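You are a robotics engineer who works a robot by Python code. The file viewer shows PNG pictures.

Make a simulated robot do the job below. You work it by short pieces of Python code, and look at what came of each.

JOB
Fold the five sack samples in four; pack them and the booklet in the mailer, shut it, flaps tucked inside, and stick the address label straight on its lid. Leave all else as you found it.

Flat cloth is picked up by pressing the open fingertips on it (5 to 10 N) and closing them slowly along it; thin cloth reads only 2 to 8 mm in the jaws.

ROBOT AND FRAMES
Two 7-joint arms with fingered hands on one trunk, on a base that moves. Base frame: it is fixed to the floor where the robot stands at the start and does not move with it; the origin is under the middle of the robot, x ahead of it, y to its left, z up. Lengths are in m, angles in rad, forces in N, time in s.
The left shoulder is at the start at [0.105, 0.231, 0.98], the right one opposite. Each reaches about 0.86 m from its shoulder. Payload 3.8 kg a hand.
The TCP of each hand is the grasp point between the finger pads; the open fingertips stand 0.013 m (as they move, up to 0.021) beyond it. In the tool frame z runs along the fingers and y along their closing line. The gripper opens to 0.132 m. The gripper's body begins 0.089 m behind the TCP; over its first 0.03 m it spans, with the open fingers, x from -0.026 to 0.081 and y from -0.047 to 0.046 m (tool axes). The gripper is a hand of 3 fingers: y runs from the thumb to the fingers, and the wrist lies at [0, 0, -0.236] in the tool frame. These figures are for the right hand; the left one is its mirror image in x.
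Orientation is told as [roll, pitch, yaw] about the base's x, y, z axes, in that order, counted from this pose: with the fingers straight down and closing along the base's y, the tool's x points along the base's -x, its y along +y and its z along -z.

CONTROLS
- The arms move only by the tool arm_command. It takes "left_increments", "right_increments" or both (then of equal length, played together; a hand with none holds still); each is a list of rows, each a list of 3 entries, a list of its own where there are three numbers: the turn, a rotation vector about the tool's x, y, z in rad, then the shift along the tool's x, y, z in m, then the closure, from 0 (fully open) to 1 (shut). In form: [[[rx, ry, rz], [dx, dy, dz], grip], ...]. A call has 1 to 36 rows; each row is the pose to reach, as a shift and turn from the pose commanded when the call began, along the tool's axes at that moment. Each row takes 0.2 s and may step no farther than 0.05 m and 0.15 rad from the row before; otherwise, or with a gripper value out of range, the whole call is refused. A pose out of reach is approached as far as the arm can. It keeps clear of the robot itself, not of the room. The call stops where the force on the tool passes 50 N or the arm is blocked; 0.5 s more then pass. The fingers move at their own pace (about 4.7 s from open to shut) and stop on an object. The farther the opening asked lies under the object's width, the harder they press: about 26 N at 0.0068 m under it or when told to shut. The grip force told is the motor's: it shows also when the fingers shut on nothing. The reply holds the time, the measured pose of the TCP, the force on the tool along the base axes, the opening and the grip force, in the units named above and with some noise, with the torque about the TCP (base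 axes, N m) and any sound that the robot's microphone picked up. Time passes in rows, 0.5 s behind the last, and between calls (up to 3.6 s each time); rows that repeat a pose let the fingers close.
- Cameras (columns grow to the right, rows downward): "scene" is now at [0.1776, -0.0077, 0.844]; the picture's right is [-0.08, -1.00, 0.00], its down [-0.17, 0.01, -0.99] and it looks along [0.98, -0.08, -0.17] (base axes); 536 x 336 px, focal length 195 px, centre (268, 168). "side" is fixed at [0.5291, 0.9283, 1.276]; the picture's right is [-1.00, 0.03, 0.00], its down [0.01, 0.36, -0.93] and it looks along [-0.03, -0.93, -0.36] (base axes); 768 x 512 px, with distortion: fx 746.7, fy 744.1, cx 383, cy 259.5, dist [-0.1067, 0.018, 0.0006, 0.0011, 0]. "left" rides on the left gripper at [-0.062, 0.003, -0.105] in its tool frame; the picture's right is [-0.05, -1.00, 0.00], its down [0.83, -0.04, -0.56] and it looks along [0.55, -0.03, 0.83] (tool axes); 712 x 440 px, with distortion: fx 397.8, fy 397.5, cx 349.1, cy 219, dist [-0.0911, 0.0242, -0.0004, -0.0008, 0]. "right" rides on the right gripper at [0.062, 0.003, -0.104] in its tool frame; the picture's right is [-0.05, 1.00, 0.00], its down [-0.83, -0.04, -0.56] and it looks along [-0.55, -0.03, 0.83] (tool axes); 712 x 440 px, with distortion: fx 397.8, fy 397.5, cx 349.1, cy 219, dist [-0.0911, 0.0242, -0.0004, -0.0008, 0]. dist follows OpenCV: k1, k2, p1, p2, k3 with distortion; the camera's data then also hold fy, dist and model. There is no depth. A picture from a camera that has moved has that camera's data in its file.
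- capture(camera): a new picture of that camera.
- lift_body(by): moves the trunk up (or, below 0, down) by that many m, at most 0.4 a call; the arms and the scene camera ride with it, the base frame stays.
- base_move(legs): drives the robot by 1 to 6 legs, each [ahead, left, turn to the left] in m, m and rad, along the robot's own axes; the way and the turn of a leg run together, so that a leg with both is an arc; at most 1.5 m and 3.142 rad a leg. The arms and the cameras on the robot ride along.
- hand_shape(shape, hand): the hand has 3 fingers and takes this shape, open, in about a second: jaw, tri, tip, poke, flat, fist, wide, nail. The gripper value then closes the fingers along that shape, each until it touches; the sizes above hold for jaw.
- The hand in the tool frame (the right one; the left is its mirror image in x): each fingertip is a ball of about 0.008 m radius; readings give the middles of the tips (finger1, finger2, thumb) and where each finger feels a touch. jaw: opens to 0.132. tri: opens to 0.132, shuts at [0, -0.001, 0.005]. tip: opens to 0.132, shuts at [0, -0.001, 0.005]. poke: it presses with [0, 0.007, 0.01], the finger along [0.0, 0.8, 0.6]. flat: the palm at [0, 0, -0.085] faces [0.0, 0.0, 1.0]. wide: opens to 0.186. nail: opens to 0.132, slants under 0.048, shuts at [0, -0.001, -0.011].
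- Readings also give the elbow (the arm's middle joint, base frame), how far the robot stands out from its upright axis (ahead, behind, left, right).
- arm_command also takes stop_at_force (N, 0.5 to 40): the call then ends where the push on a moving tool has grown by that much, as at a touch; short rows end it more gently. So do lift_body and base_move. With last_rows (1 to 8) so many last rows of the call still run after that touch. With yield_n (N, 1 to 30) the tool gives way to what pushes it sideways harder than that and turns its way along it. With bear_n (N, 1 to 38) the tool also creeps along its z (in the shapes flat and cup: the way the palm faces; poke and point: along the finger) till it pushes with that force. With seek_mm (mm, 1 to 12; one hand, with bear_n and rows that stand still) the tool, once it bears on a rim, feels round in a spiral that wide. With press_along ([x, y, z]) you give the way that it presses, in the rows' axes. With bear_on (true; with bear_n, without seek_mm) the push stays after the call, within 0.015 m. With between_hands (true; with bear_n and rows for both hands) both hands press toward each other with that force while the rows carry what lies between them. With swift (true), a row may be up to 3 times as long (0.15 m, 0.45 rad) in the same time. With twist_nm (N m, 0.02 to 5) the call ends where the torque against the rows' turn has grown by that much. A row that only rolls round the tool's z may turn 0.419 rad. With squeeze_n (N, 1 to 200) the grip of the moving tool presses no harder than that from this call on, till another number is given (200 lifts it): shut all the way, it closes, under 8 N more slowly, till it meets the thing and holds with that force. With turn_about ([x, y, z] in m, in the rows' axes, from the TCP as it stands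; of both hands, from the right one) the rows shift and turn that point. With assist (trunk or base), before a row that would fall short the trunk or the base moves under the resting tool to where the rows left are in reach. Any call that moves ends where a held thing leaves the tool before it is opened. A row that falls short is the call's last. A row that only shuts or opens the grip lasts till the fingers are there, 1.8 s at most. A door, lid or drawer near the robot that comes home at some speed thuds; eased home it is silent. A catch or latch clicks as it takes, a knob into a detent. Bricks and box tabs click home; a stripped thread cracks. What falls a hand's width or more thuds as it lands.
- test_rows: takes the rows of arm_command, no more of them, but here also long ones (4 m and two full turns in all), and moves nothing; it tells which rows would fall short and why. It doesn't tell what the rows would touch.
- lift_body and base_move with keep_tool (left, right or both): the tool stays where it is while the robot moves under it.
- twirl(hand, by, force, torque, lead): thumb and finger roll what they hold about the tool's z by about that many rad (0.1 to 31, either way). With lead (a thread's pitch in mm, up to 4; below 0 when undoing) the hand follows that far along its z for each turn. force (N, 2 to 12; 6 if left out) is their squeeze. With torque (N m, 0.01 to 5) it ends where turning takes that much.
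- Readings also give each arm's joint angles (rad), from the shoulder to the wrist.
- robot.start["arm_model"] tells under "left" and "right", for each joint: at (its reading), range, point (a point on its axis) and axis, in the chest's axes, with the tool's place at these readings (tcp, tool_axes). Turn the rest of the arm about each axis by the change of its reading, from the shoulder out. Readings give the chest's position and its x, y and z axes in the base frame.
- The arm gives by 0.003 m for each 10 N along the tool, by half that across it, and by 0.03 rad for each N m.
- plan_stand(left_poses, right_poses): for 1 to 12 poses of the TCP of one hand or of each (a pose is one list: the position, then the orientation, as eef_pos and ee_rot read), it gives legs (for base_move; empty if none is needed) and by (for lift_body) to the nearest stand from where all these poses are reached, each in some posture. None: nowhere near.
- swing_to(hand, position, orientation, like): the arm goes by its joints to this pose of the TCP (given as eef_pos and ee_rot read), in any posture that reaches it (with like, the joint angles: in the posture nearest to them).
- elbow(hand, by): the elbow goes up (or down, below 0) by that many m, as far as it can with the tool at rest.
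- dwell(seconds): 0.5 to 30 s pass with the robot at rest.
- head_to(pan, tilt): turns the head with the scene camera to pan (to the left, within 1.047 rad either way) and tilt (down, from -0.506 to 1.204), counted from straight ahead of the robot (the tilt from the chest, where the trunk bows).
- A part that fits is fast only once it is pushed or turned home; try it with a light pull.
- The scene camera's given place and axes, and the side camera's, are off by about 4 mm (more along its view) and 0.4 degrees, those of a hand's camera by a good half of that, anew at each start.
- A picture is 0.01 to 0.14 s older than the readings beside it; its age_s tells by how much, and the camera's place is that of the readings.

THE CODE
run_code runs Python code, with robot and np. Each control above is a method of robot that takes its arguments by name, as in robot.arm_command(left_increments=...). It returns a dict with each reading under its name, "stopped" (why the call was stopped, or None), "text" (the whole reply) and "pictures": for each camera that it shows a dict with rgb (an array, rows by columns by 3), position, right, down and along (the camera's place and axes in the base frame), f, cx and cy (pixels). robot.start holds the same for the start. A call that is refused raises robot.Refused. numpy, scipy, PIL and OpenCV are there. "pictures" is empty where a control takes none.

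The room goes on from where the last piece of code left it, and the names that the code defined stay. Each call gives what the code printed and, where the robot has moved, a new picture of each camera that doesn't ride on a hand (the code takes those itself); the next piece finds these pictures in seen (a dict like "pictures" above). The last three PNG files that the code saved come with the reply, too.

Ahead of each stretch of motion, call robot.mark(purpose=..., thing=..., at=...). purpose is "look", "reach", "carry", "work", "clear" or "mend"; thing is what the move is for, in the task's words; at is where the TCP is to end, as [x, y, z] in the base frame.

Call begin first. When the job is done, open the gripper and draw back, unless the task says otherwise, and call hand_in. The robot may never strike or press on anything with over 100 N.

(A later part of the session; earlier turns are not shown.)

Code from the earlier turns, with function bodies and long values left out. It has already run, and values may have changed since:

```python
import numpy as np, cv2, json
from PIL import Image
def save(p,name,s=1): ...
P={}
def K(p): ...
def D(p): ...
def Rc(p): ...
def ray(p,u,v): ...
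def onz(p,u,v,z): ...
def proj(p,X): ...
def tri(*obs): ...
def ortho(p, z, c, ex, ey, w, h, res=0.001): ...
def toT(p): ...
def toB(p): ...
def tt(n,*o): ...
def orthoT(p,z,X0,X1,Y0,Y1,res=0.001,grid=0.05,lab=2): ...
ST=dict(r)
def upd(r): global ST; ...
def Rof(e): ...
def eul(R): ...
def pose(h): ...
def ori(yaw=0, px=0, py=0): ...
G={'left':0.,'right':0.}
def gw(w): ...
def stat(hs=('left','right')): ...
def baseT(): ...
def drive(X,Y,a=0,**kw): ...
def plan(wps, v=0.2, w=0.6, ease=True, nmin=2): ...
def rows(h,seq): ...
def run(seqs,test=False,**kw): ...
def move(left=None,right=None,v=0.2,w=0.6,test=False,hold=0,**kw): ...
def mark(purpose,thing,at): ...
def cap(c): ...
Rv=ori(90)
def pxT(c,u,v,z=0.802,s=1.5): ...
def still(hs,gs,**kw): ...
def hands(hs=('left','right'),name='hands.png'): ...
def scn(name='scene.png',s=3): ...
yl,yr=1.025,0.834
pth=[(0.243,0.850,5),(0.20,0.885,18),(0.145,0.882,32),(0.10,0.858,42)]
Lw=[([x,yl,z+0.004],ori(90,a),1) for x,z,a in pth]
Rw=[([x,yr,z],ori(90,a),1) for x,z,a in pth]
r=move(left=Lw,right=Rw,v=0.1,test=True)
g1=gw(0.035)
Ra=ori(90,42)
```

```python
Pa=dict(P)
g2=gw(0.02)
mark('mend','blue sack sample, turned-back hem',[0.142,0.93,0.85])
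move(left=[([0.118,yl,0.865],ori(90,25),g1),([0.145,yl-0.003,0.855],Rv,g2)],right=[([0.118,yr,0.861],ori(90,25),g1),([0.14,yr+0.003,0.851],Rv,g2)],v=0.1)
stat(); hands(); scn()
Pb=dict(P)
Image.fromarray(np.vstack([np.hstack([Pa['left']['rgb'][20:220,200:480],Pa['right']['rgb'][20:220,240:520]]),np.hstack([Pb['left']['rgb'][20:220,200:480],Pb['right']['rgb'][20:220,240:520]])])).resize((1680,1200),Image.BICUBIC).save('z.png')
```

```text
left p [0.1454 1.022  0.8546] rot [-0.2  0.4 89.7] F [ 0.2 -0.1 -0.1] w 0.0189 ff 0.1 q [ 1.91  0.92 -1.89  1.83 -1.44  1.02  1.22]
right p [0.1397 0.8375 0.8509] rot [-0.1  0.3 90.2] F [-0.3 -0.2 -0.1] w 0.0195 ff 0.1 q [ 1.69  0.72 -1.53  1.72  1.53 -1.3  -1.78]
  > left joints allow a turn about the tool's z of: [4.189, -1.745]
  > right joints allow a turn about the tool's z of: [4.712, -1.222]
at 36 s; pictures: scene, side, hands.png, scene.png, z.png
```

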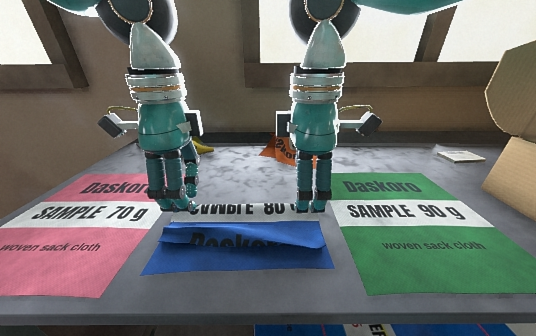

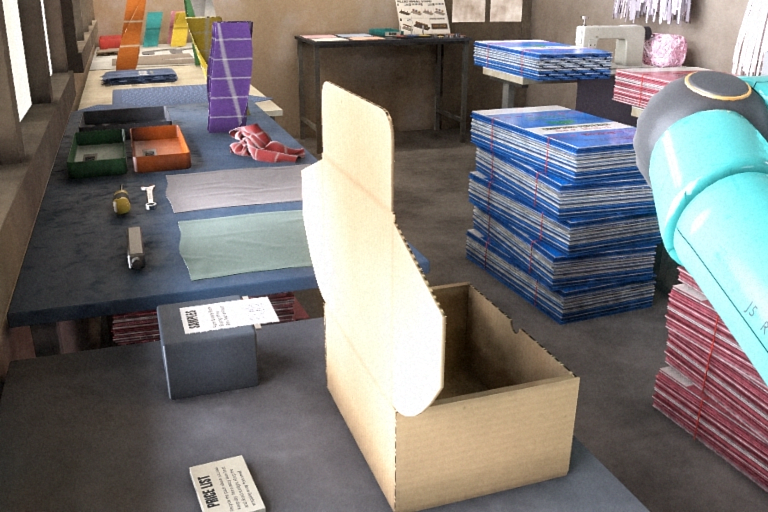

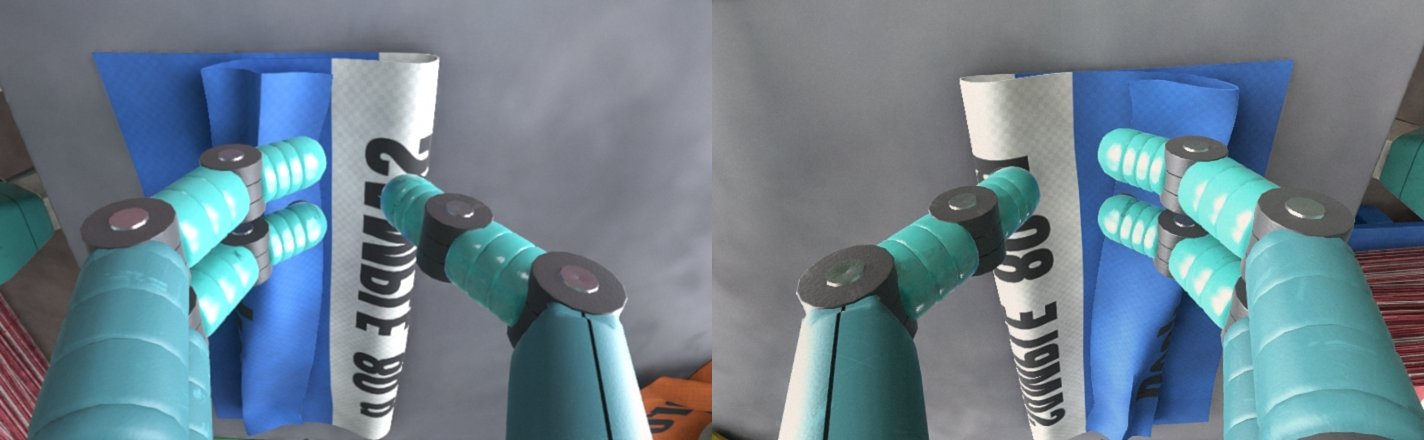

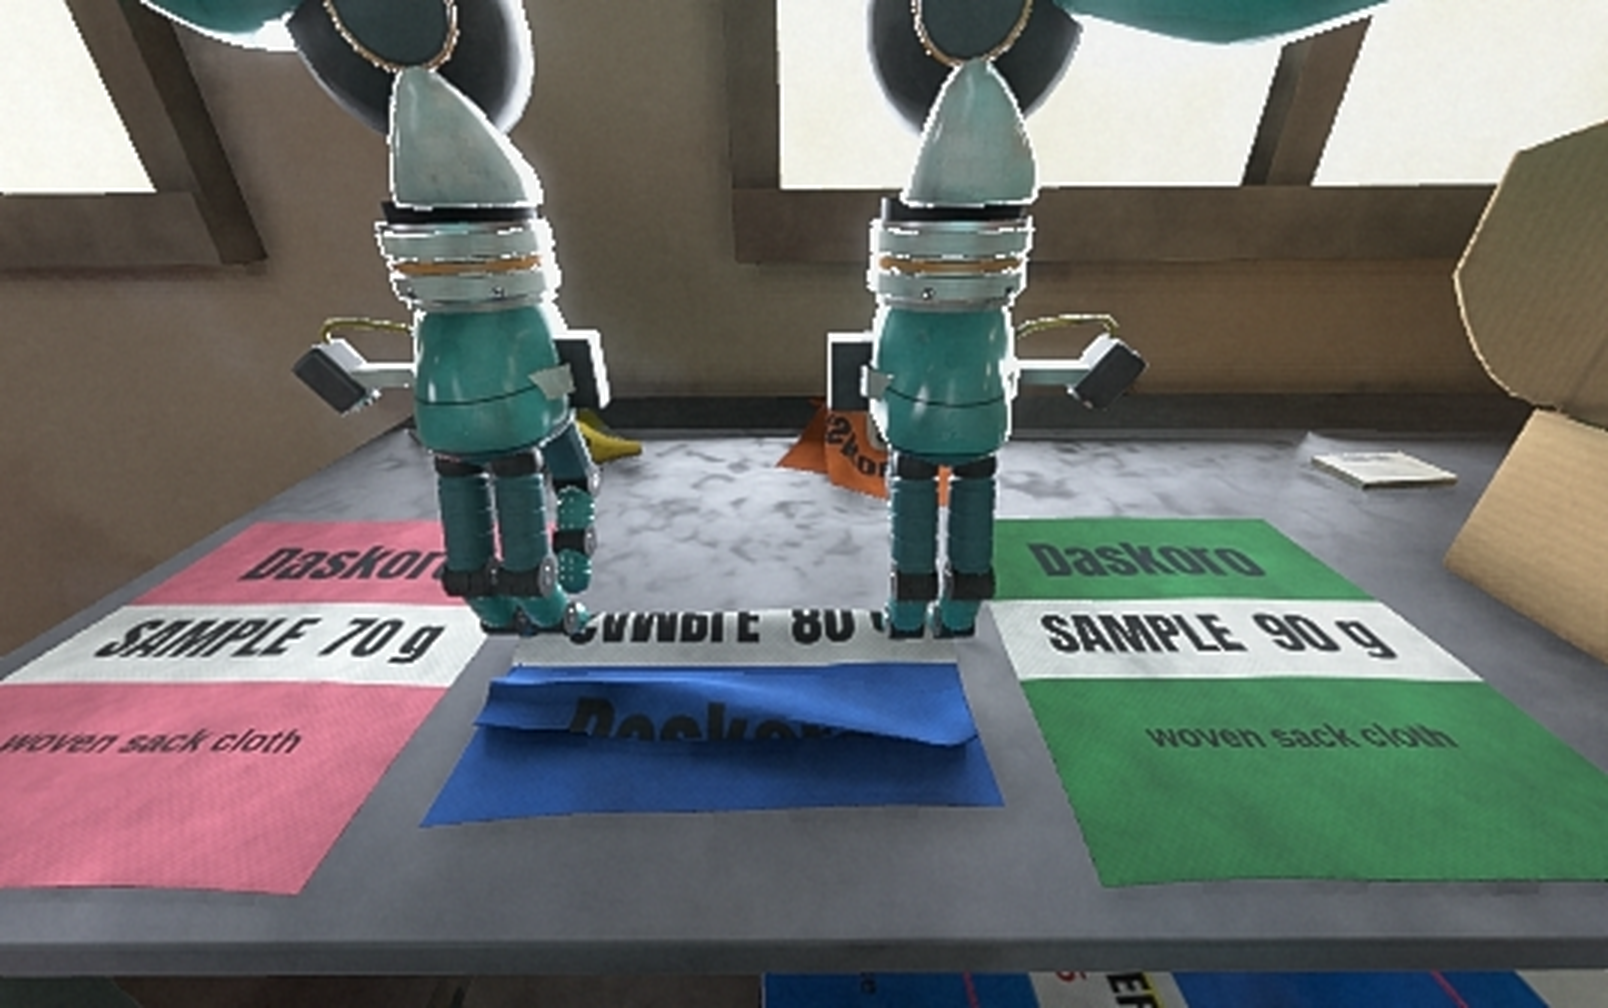

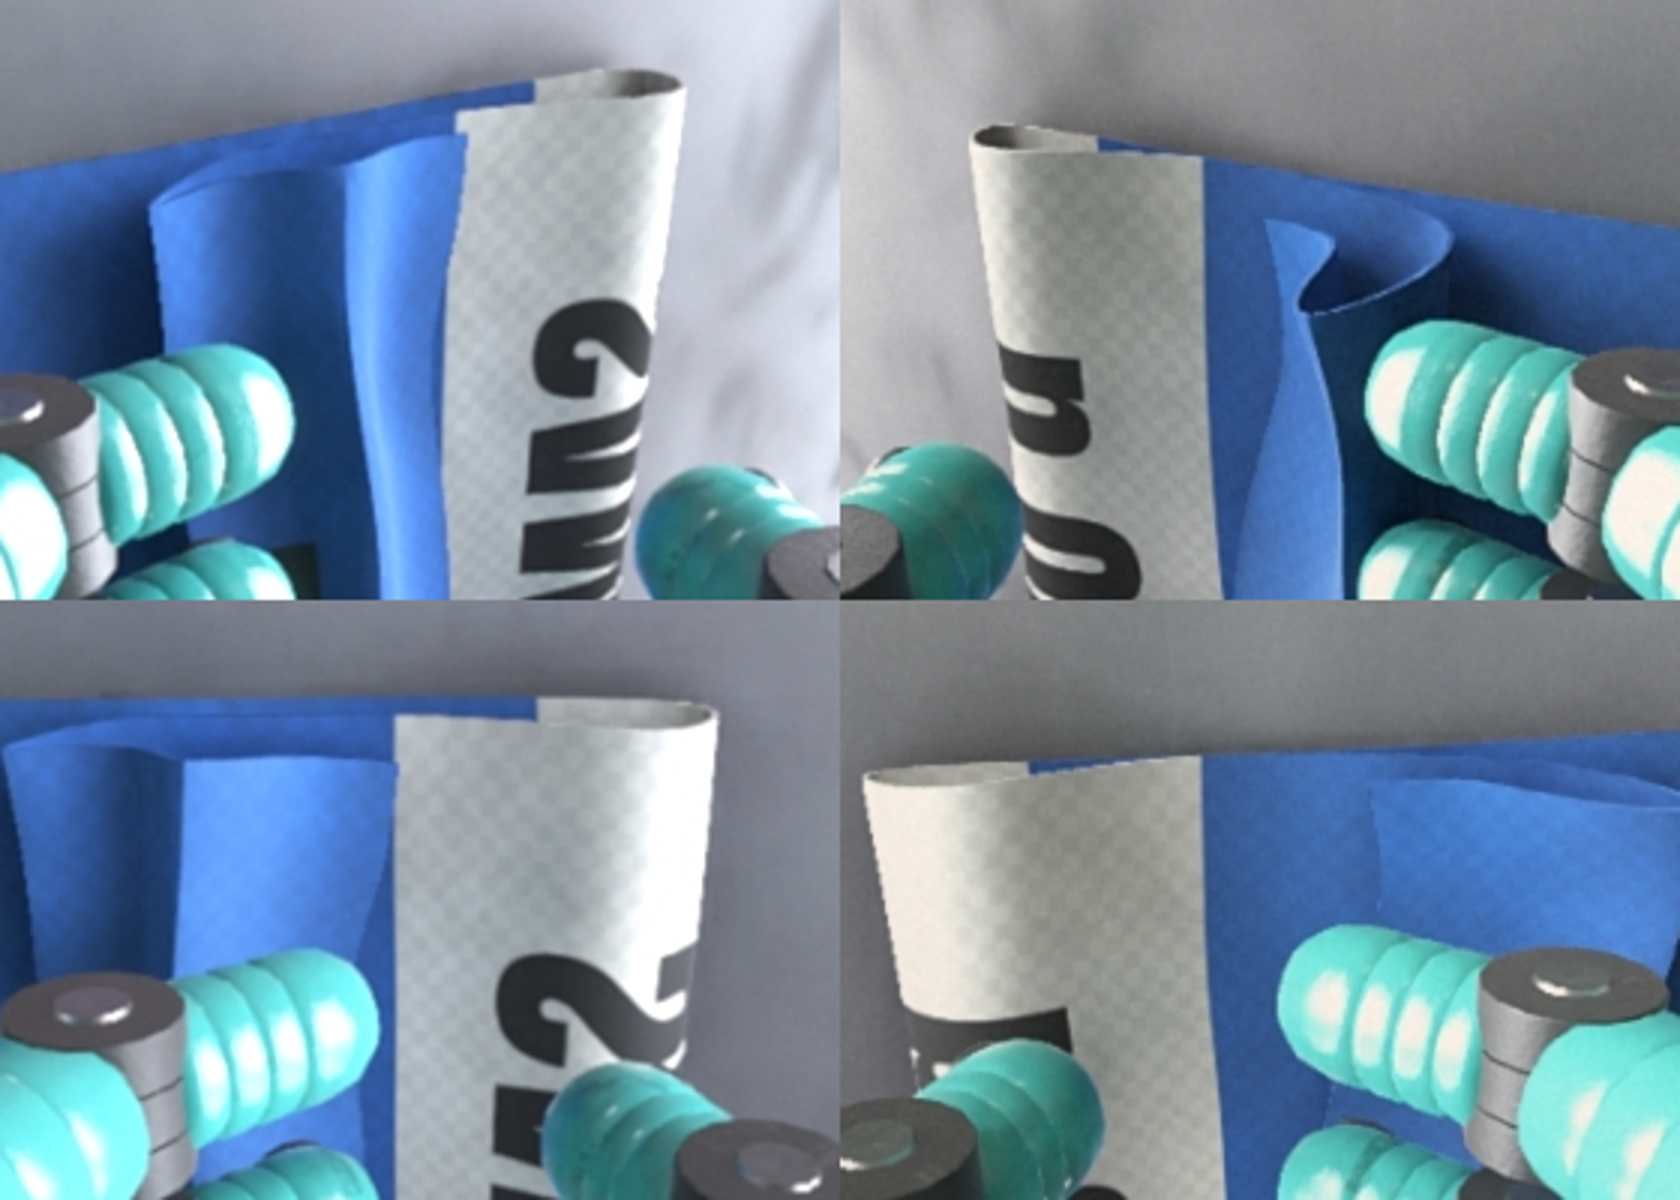

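```python
print('L bend',pxT('left',203,70,0.815,1),'edge',pxT('left',331,75,0.812,1),'fold',pxT('left',438,60,0.812,1),'near',pxT('left',93,52,0.807,1))
print('R bend',pxT('right',1238-712,87,0.81,1),'edge',pxT('right',1130-712,84,0.807,1),'fold',pxT('right',960-712,79,0.807,1),'near',pxT('right',1293-712,60,0.802,1))
mark('mend','blue sack sample, turned-back hem',[0.10,0.93,0.82])
xl,xr=0.143,0.121
move(left=[([xl,1.02,0.842],Rv,g2),([xl,1.02,0.828],Rv,g2)],right=[([xr,0.84,0.838],Rv,g2),([xr,0.84,0.824],Rv,g2)],v=0.06)
still(['left','right'],[g2]*4,bear_n=3)
stat(); hands(name='h0.png')
def spread(d,w0,w1,n,sgn=1,**kw):
    # keep the thumb still, open the fingers
    seqs={}
    for h in d:
        p,R=pose(h); ws=np.linspace(w0[h],w1[h],n+1)[1:]
        seqs[h]=[(p+sgn*R[:,1]*(w-w0[h])/2,R,gw(w)) for w in ws]
    return run(seqs,**kw)
spread(['left','right'],{'left':0.02,'right':0.02},{'left':0.065,'right':0.055},10,bear_n=3)
stat(); hands(); scn()
```

```text
L bend [0.0927 1.049  0.815 ] edge [0.1379 1.0481 0.812 ] fold [0.1757 1.0554 0.812 ] near [0.0492 1.0528 0.807 ]
R bend [0.0737 0.8169 0.81  ] edge [0.1134 0.8154 0.807 ] fold [0.1761 0.8106 0.807 ] near [0.0505 0.8093 0.802 ]
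left p [0.1428 1.0197 0.8226] rot [-0.3 -0.1 90.3] F [ 0.1 -0.  -0.2] w 0.0198 ff 0.1 q [ 1.86  0.87 -1.91  1.8  -1.5   0.98  1.26]
right p [0.1208 0.8398 0.8188] rot [ 0.1  0.1 89.9] F [-0.  -0.5  0.4] w 0.0207 ff 0.1 q [ 1.63  0.7  -1.56  1.76  1.46 -1.26 -1.72]
  > left joints allow a turn about the tool's z of: [4.189, -1.745]
  > right joints allow a turn about the tool's z of: [4.712, -1.222]
left p [0.1203 1.02   0.82  ] rot [-0.2 -0.2 90.3] F [ 0.1  0.1 -0.2] w 0.0435 ff 16.4 q [ 1.86  0.89 -1.92  1.89 -1.56  0.97  1.35]
right p [0.1036 0.8401 0.8181] rot [ 0.2  0.  89.9] F [-0.6  0.1  1.4] w 0.0519 ff 15.5 q [ 1.63  0.71 -1.56  1.82  1.44 -1.26 -1.66]
  > left joints allow a turn about the tool's z of: [4.189, -1.571]
  > right joints allow a turn about the tool's z of: [4.712, -1.222]
at 41 s; pictures: scene, side, h0.png, hands.png, scene.png
```

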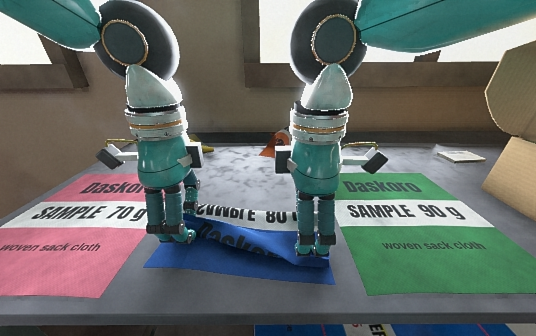

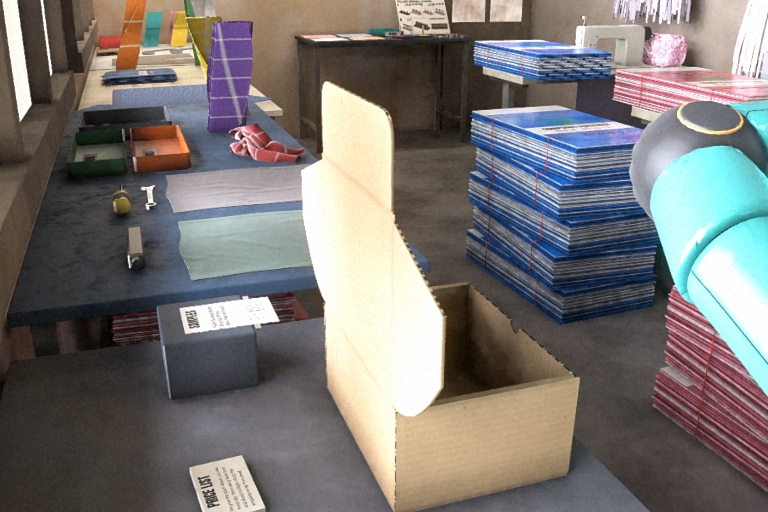

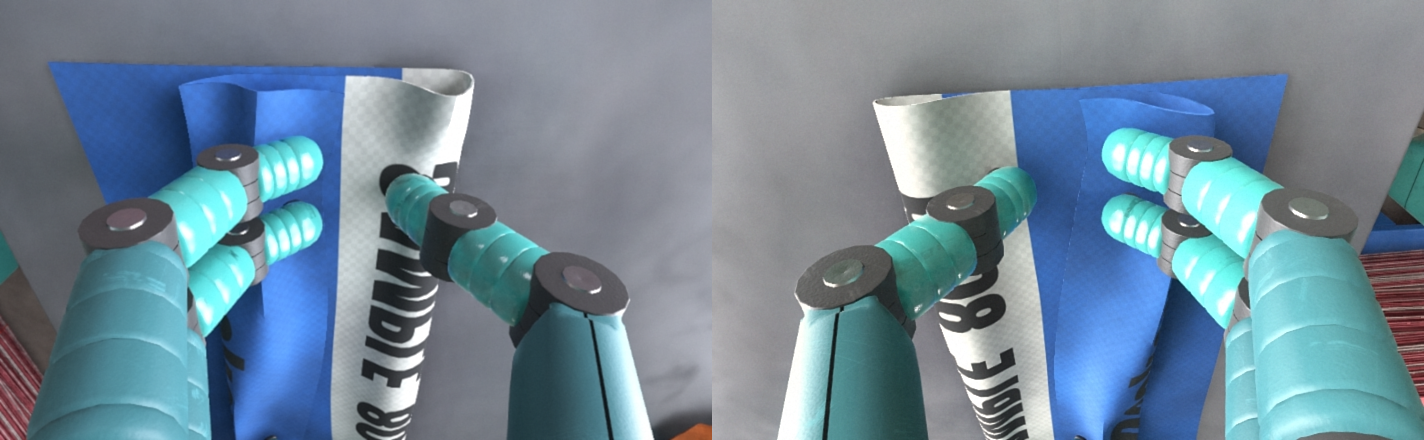

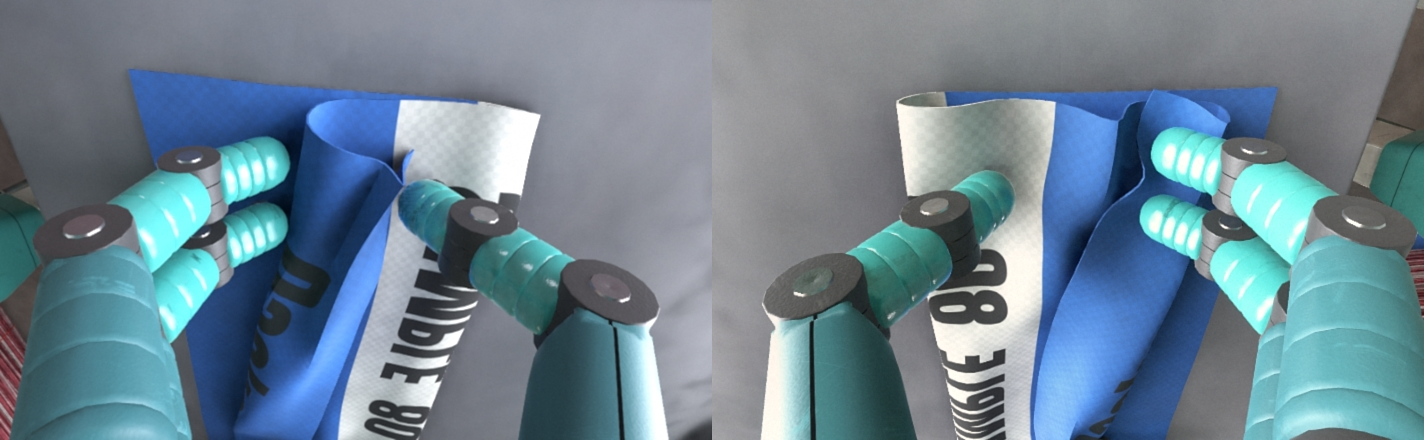

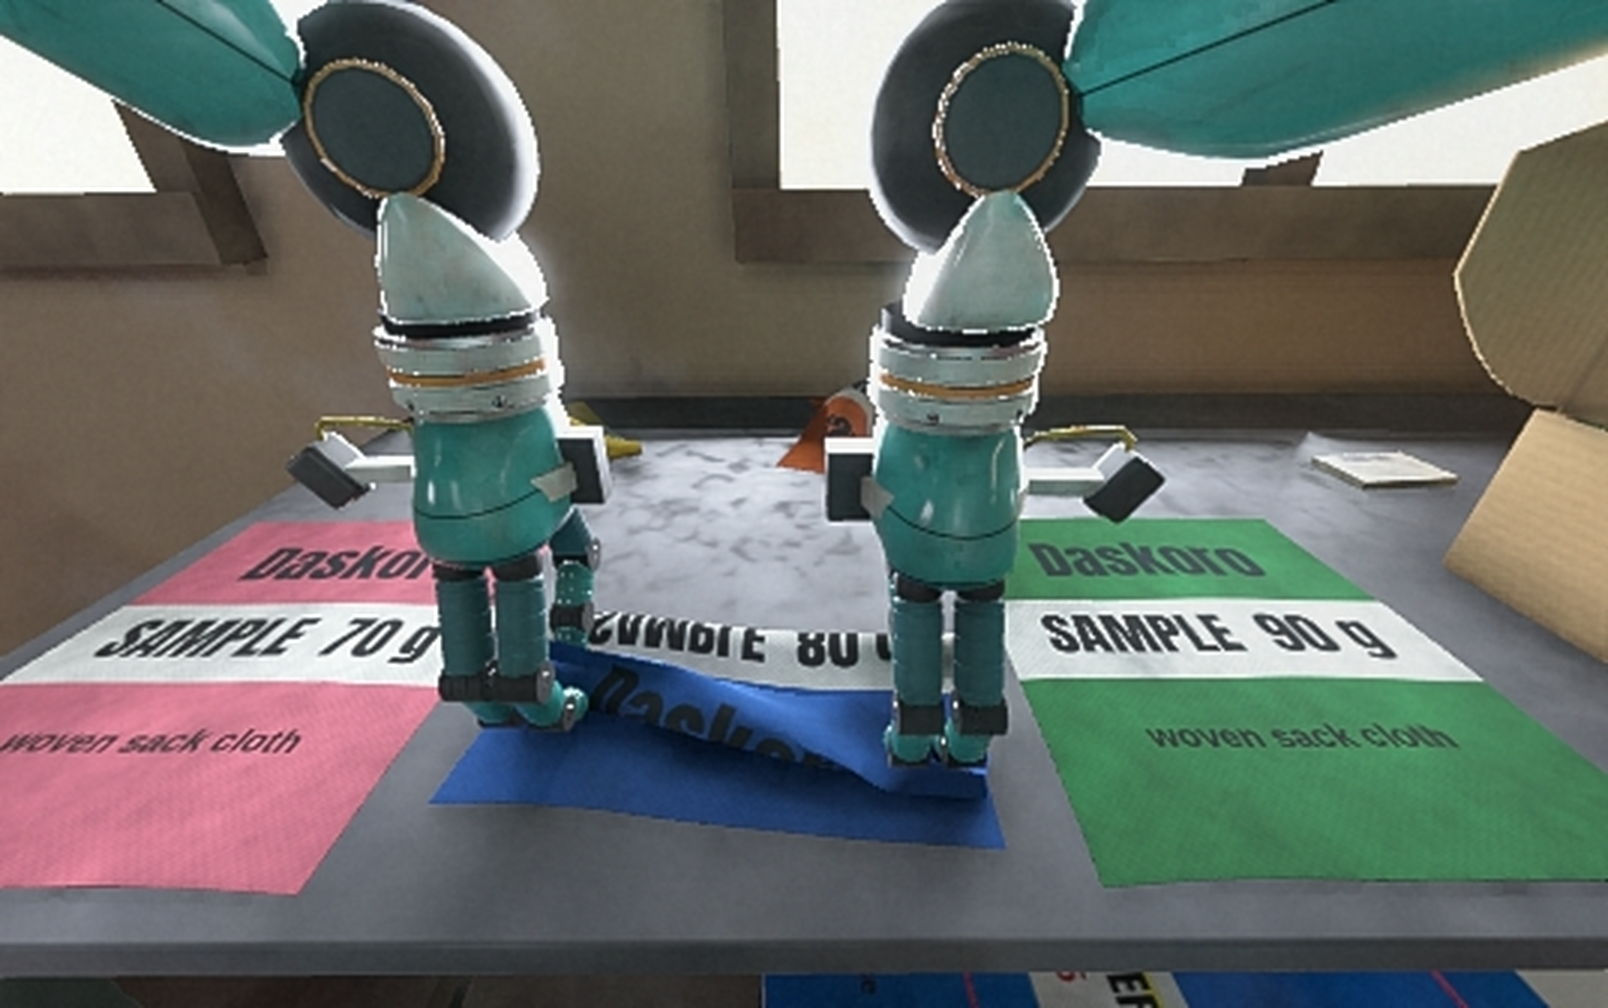

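```python
print(ST['text'])
print('L near',pxT('left',129,70,0.807,1),'band',pxT('left',399,100,0.808,1),'fold',pxT('left',540,114,0.808,1),'bend',pxT('left',306,120,0.815,1))
print('R near',pxT('right',1277-712,88,0.802,1),'band',pxT('right',1056-712,102,0.804,1),'fold',pxT('right',896-712,102,0.807,1))
Image.fromarray(np.hstack([P['left']['rgb'][40:300,180:560],P['right']['rgb'][40:300,170:570]])).resize((1950,650),Image.BICUBIC).save('z.png')
```

```text
t: 40.6
left_eef_pos: [0.2236, 0.8899, 0.82]
left_ee_rot: [-0.003, -0.004, 1.871]
left_force: [0.1, 0.1, -0.2]
left_wrist_torque: [-0.01, 0.02, -0.01]
left_grip_width: 0.0435
left_finger_force: 16.4
left_shape: jaw
left_fingertips: [[-0.012, 0.028, 0.0036], [0.012, 0.0299, 0.0045], [-0.0003, -0.0235, 0.0009]]
left_joint angles: [1.857, 0.887, -1.925, 1.89, -1.555, 0.969, 1.347]
left_elbow: [0.0739, 1.0859, 1.2249]
right_eef_pos: [0.2599, 0.7129, 0.8181]
right_ee_rot: [0.004, 0.0, 1.864]
right_force: [-0.6, -0.1, 1.4]
right_wrist_torque: [0.01, 0.03, 0.0]
right_grip_width: 0.0519
right_finger_force: 15.5
right_shape: jaw
right_fingertips: [[0.0119, 0.0378, 0.0049], [-0.0118, 0.0359, 0.005], [0.001, -0.0316, 0.003]]
right_joint angles: [1.628, 0.707, -1.562, 1.822, 1.44, -1.264, -1.662]
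right_elbow: [0.2889, 0.431, 1.1481]
left joints allow a turn about the tool's z of: [4.189, -1.571]
right joints allow a turn about the tool's z of: [4.712, -1.222]
trunk travel left (down, up): [-0.458, 0.023]
robot x, y, heading: [-0.1429, 0.6388, 0.29]
stands out: [0.49, 0.28, 0.44, 0.39]
chest position: [-0.1444, 0.6413, 1.163]
chest axes: [[0.9316, 0.2812, -0.2303], [-0.289, 0.9573, 0.0], [0.2205, 0.0666, 0.9731]]
head pan, tilt: [0.002, 0.497]
L near [0.054  1.0527 0.807 ] band [0.1334 1.0477 0.808 ] fold [0.1774 1.0465 0.808 ] bend [0.1066 1.0425 0.815 ]
R near [0.0359 0.8135 0.802 ] band [0.104  0.8145 0.804 ] fold [0.1513 0.8105 0.807 ]
at 41 s; pictures: z.png
```

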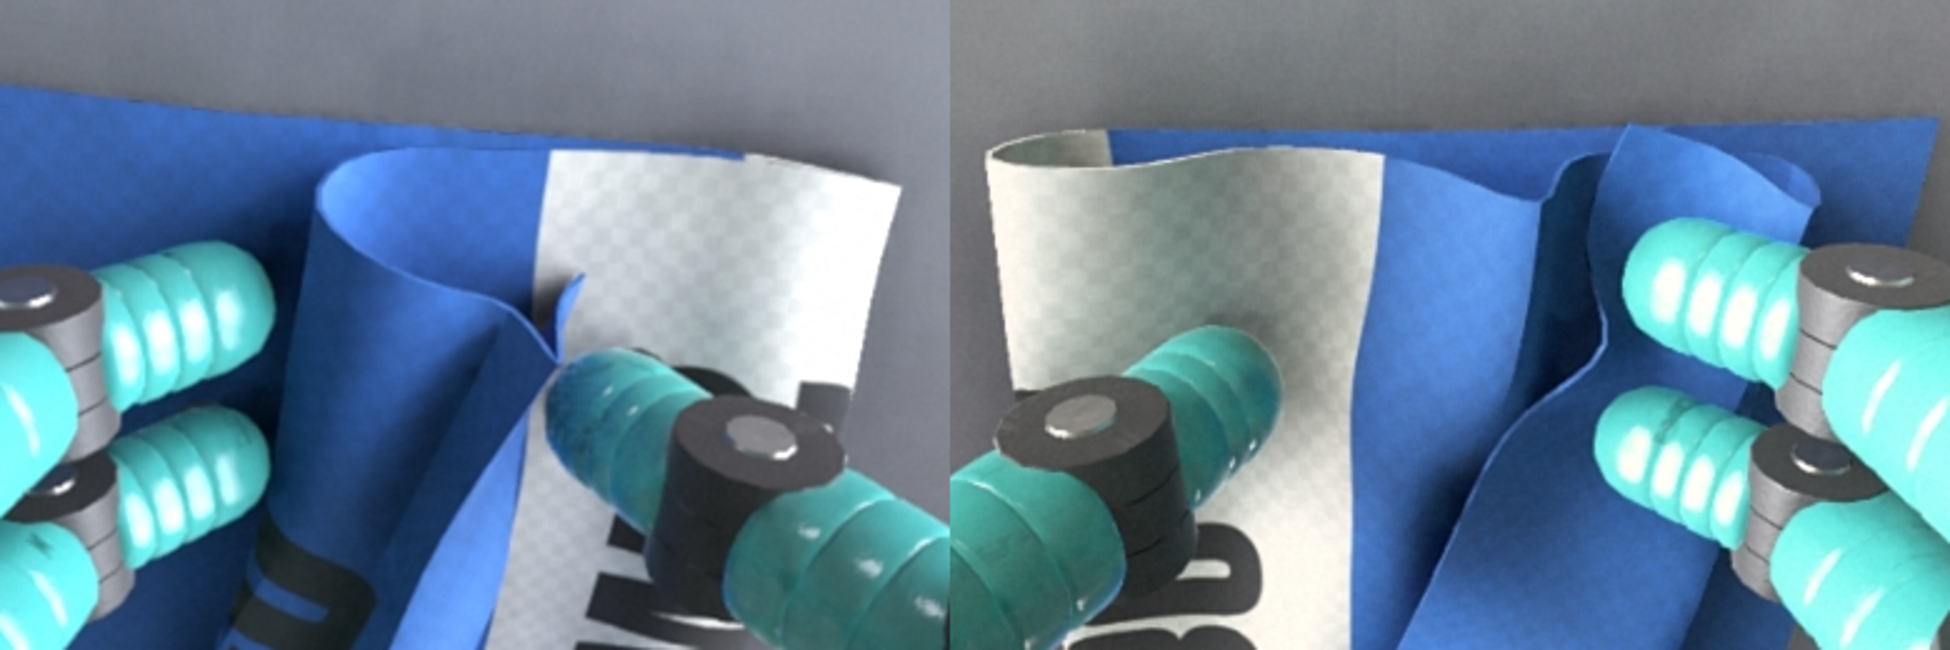

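```python
r=robot.capture(camera='left'); print(r['text']); print(r.keys())
hands()
```

```text
taken
dict_keys(['stopped', 'text', 'taken', 'pictures'])
at 42 s; pictures: hands.png
```

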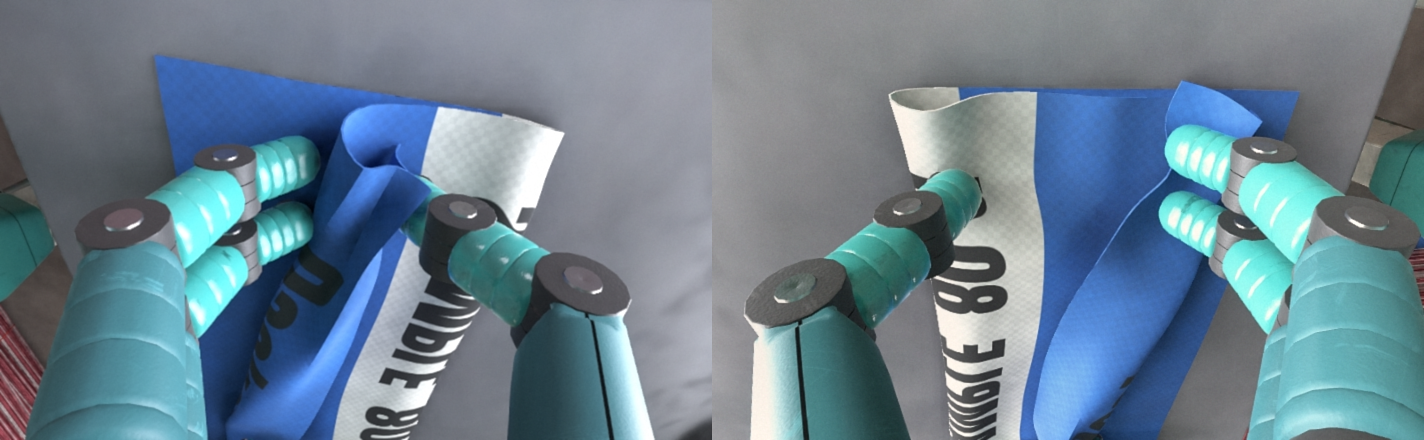

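```python
upd(robot.dwell(seconds=1.0)); stat(); print(ST['t'],ST['left_fingertips'],ST['right_fingertips']); hands()
```

```text
left p [0.1202 1.0197 0.8205] rot [-0.2 -0.1 90.3] F [ 0.1 -0.1  0.2] w 0.0225 ff 0.9 q [ 1.86  0.89 -1.92  1.89 -1.55  0.97  1.35]
right p [0.1031 0.8402 0.8184] rot [ 0.3  0.  89.9] F [-0.9 -0.3  3.3] w 0.0552 ff 0.1 q [ 1.63  0.7  -1.56  1.82  1.44 -1.26 -1.66]
43.3 [[-0.0125, 0.0196, 0.0049], [0.0125, 0.0199, 0.0052], [-0.0001, -0.0187, 0.0026]] [[0.0113, 0.0359, 0.0067], [-0.0121, 0.036, 0.0045], [-0.0007, -0.0369, 0.0038]]
at 43 s; pictures: scene, side, hands.png
```

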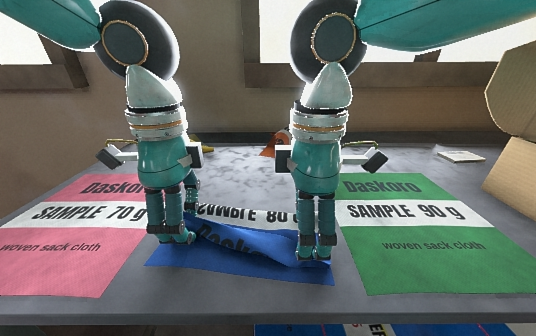

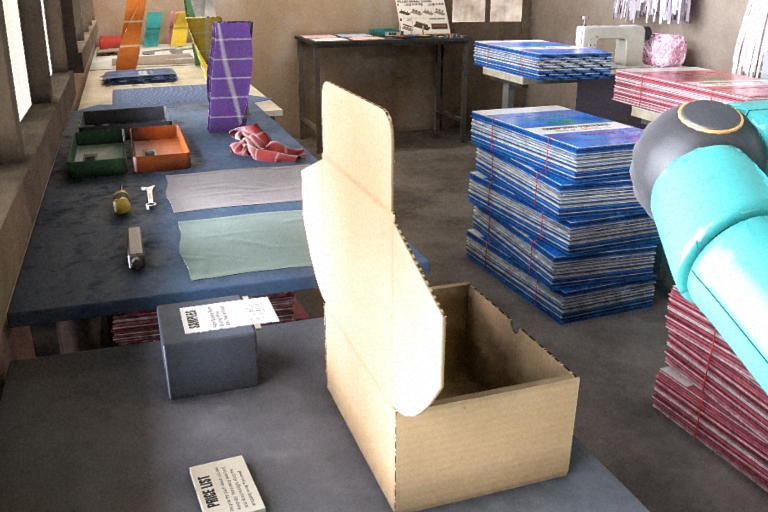

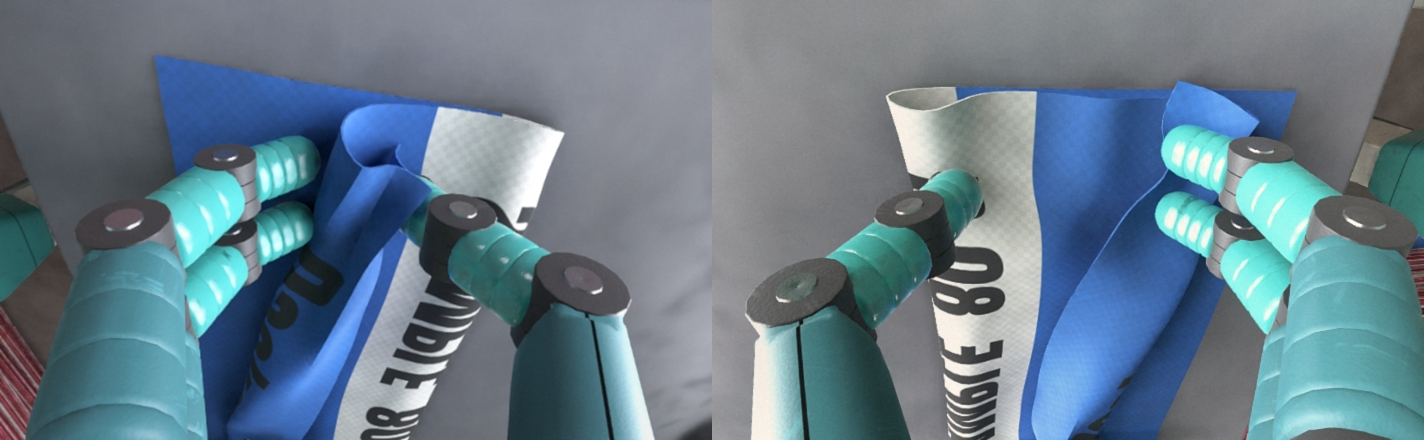

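```python
ZT={'left':0.8077,'right':0.804}
def thumb_at(t,R,w): return np.array(t)-R@np.array([0,-(w/2+0.009),0.004])
def fing_at(t,R,w): return np.array(t)-R@np.array([0,(w/2+0.008),0.005])
wl,wr=0.0225,0.055
G['left']=gw(wl); G['right']=gw(wr)
Rl=ori(90,-30); Rr_=ori(90,-18)
Lw=[(thumb_at([0.135,1.02,0.823],ori(90,-15),wl),ori(90,-15),gw(wl)),(thumb_at([0.12,1.02,0.823],Rl,wl),Rl,gw(wl)),(thumb_at([0.05,1.02,0.821],Rl,wl),Rl,gw(wl))]
Rw=[(thumb_at([0.138,0.84,0.819],ori(90,-10),wr),ori(90,-10),gw(wr)),(thumb_at([0.11,0.84,0.818],Rr_,wr),Rr_,gw(wr)),(thumb_at([0.025,0.84,0.817],Rr_,wr),Rr_,gw(wr))]
r=move(left=Lw,right=Rw,v=0.05,w=0.4,test=True)
if 'every row is in reach' in r['text']:
    mark('mend','blue sack sample, turned-back hem',[0.03,0.93,0.83])
    move(left=Lw,right=Rw,v=0.05,w=0.4)
    stat(); hands(); scn()
```

```text
every row is in reach
left fingertips at the last pose, as now bent (base frame): [[0.12, 0.872, 0.84], [0.126, 0.849, 0.84], [0.155, 0.87, 0.823]]
right fingertips at the last pose, as now bent (base frame): [[0.122, 0.658, 0.836], [0.115, 0.681, 0.837], [0.186, 0.69, 0.815]]
left p [0.0342 1.0203 0.8346] rot [30.1  0.  89.7] F [ 0.1 -1.6 -0.4] w 0.0219 ff 0.1 q [ 1.74  0.85 -1.81  1.73 -1.04  1.27  1.01]
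right p [-0.0082  0.8391  0.8305] rot [17.7  0.  90. ] F [-0.  -0.4 -0.2] w 0.0546 ff 0.1 q [ 1.57  0.72 -1.52  1.97  1.68 -1.32 -1.62]
  > left joints allow a turn about the tool's z of: [4.189, -2.443]
  > right joints allow a turn about the tool's z of: [5.411, -1.396]
at 47 s; pictures: scene, side, hands.png, scene.png
```

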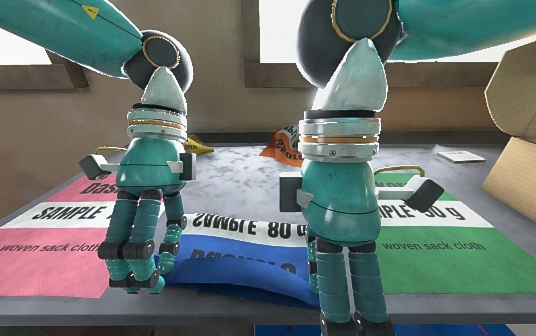

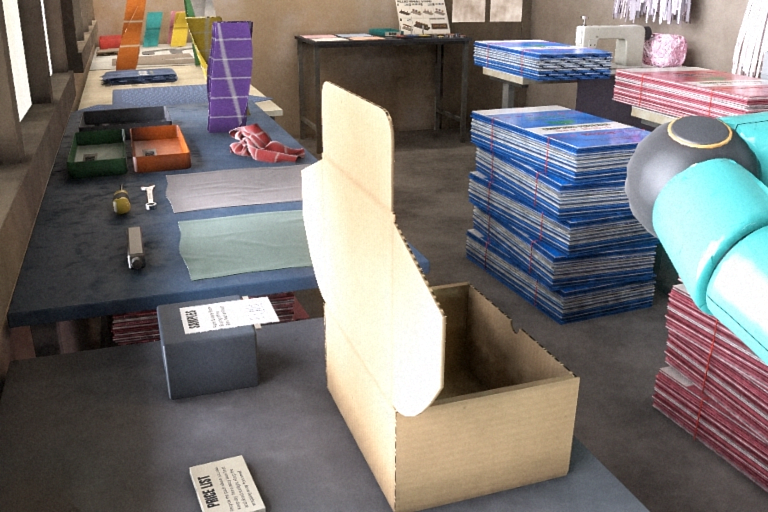

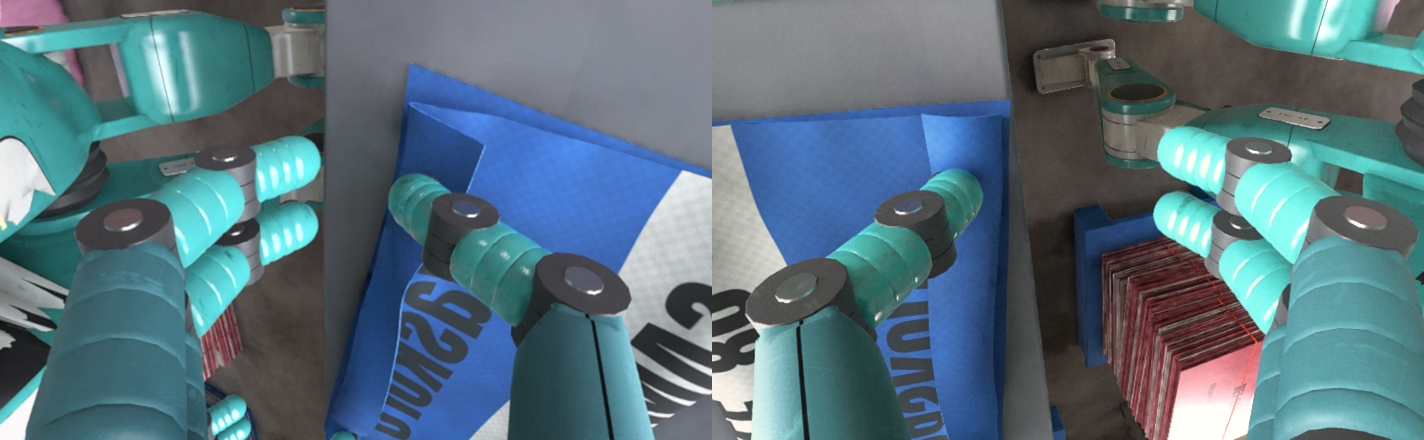

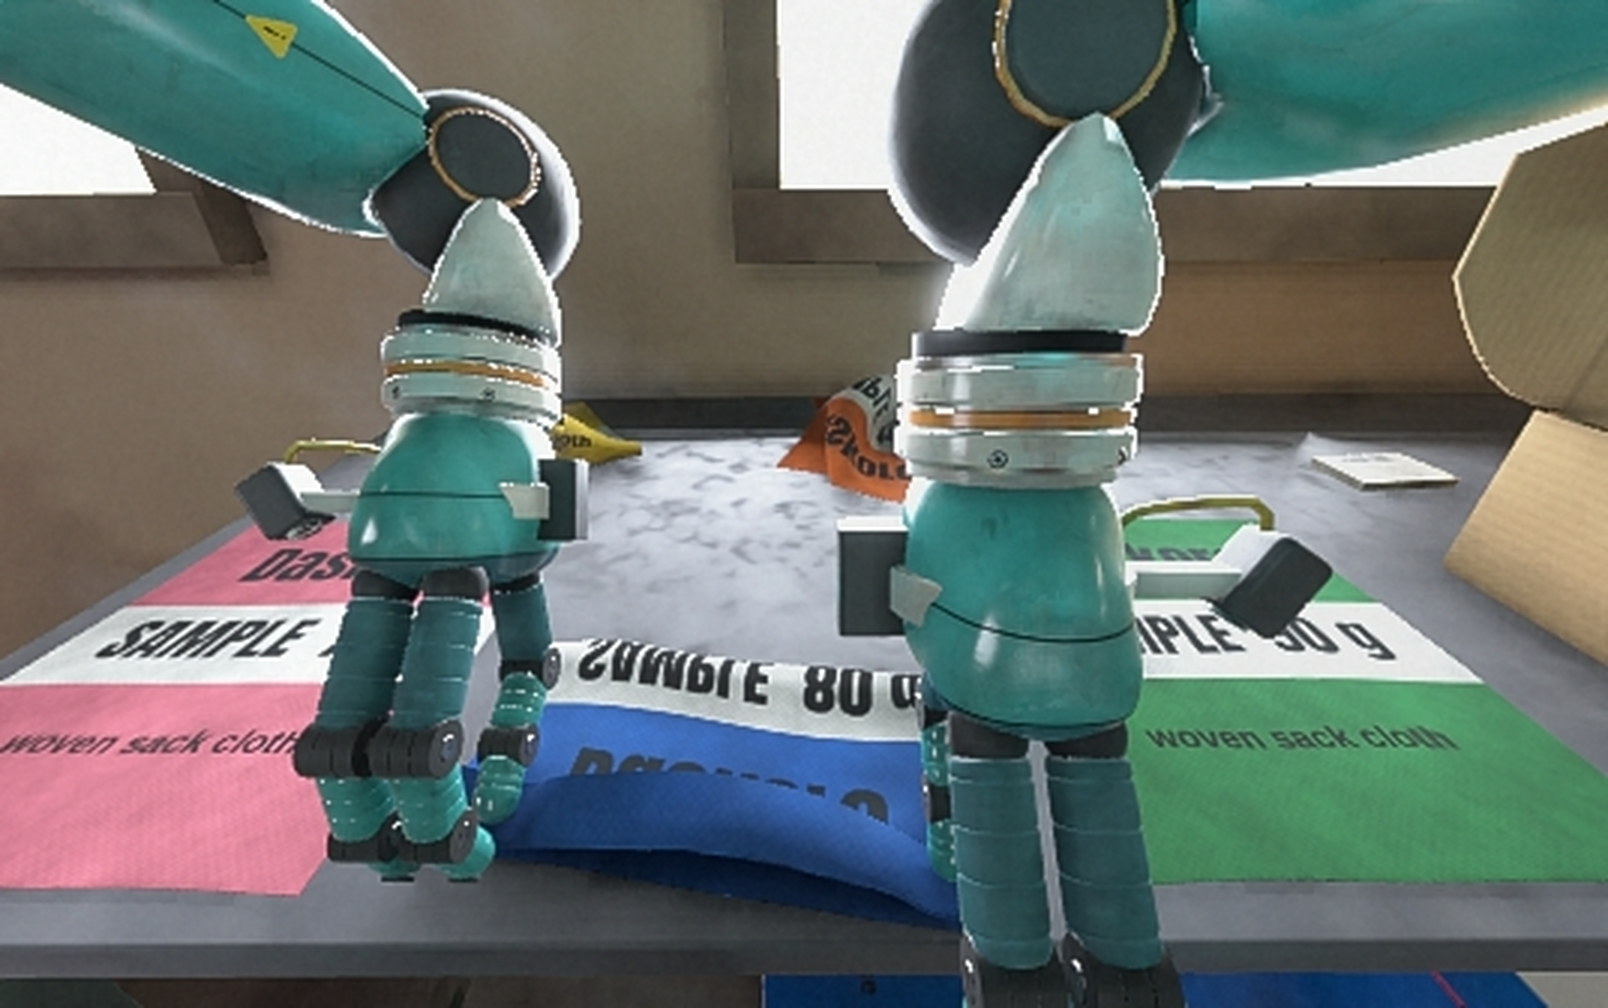

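```python
Pa=dict(P)
g3=gw(0.04)
mark('mend','blue sack sample, turned-back hem',[0.04,0.93,0.86])
move(left=[([0.036,1.02,0.855],ori(90,-20),None),([0.055,1.018,0.86],ori(80),g3)],right=[([-0.004,0.839,0.852],ori(90,-12),None),([0.018,0.838,0.857],ori(85),g3)],v=0.1)
stat(); hands(); scn()
Pb=dict(P)
Image.fromarray(np.vstack([np.hstack([Pa['left']['rgb'][20:260,300:620],Pa['right']['rgb'][20:260,60:380]]),np.hstack([Pb['left']['rgb'][20:260,200:520],Pb['right']['rgb'][20:260,200:520]])])).resize((1600,1200),Image.BICUBIC).save('z.png')
```

```text
left p [0.0554 1.0185 0.8596] rot [ 0.2 -0.1 80. ] F [ 0.2  0.1 -0.1] w 0.0393 ff 0.1 q [ 1.93  0.97 -1.9   2.17 -1.6   1.02  1.37]
right p [0.0184 0.8385 0.8567] rot [ 0.2 -0.2 85. ] F [-0.2 -0.6  0.2] w 0.0381 ff 0.1 q [ 1.68  0.76 -1.54  2.16  1.42 -1.32 -1.29]
  > left joints allow a turn about the tool's z of: [4.363, -1.571]
  > right joints allow a turn about the tool's z of: [4.363, -1.745]
at 49 s; pictures: scene, side, hands.png, scene.png, z.png
```

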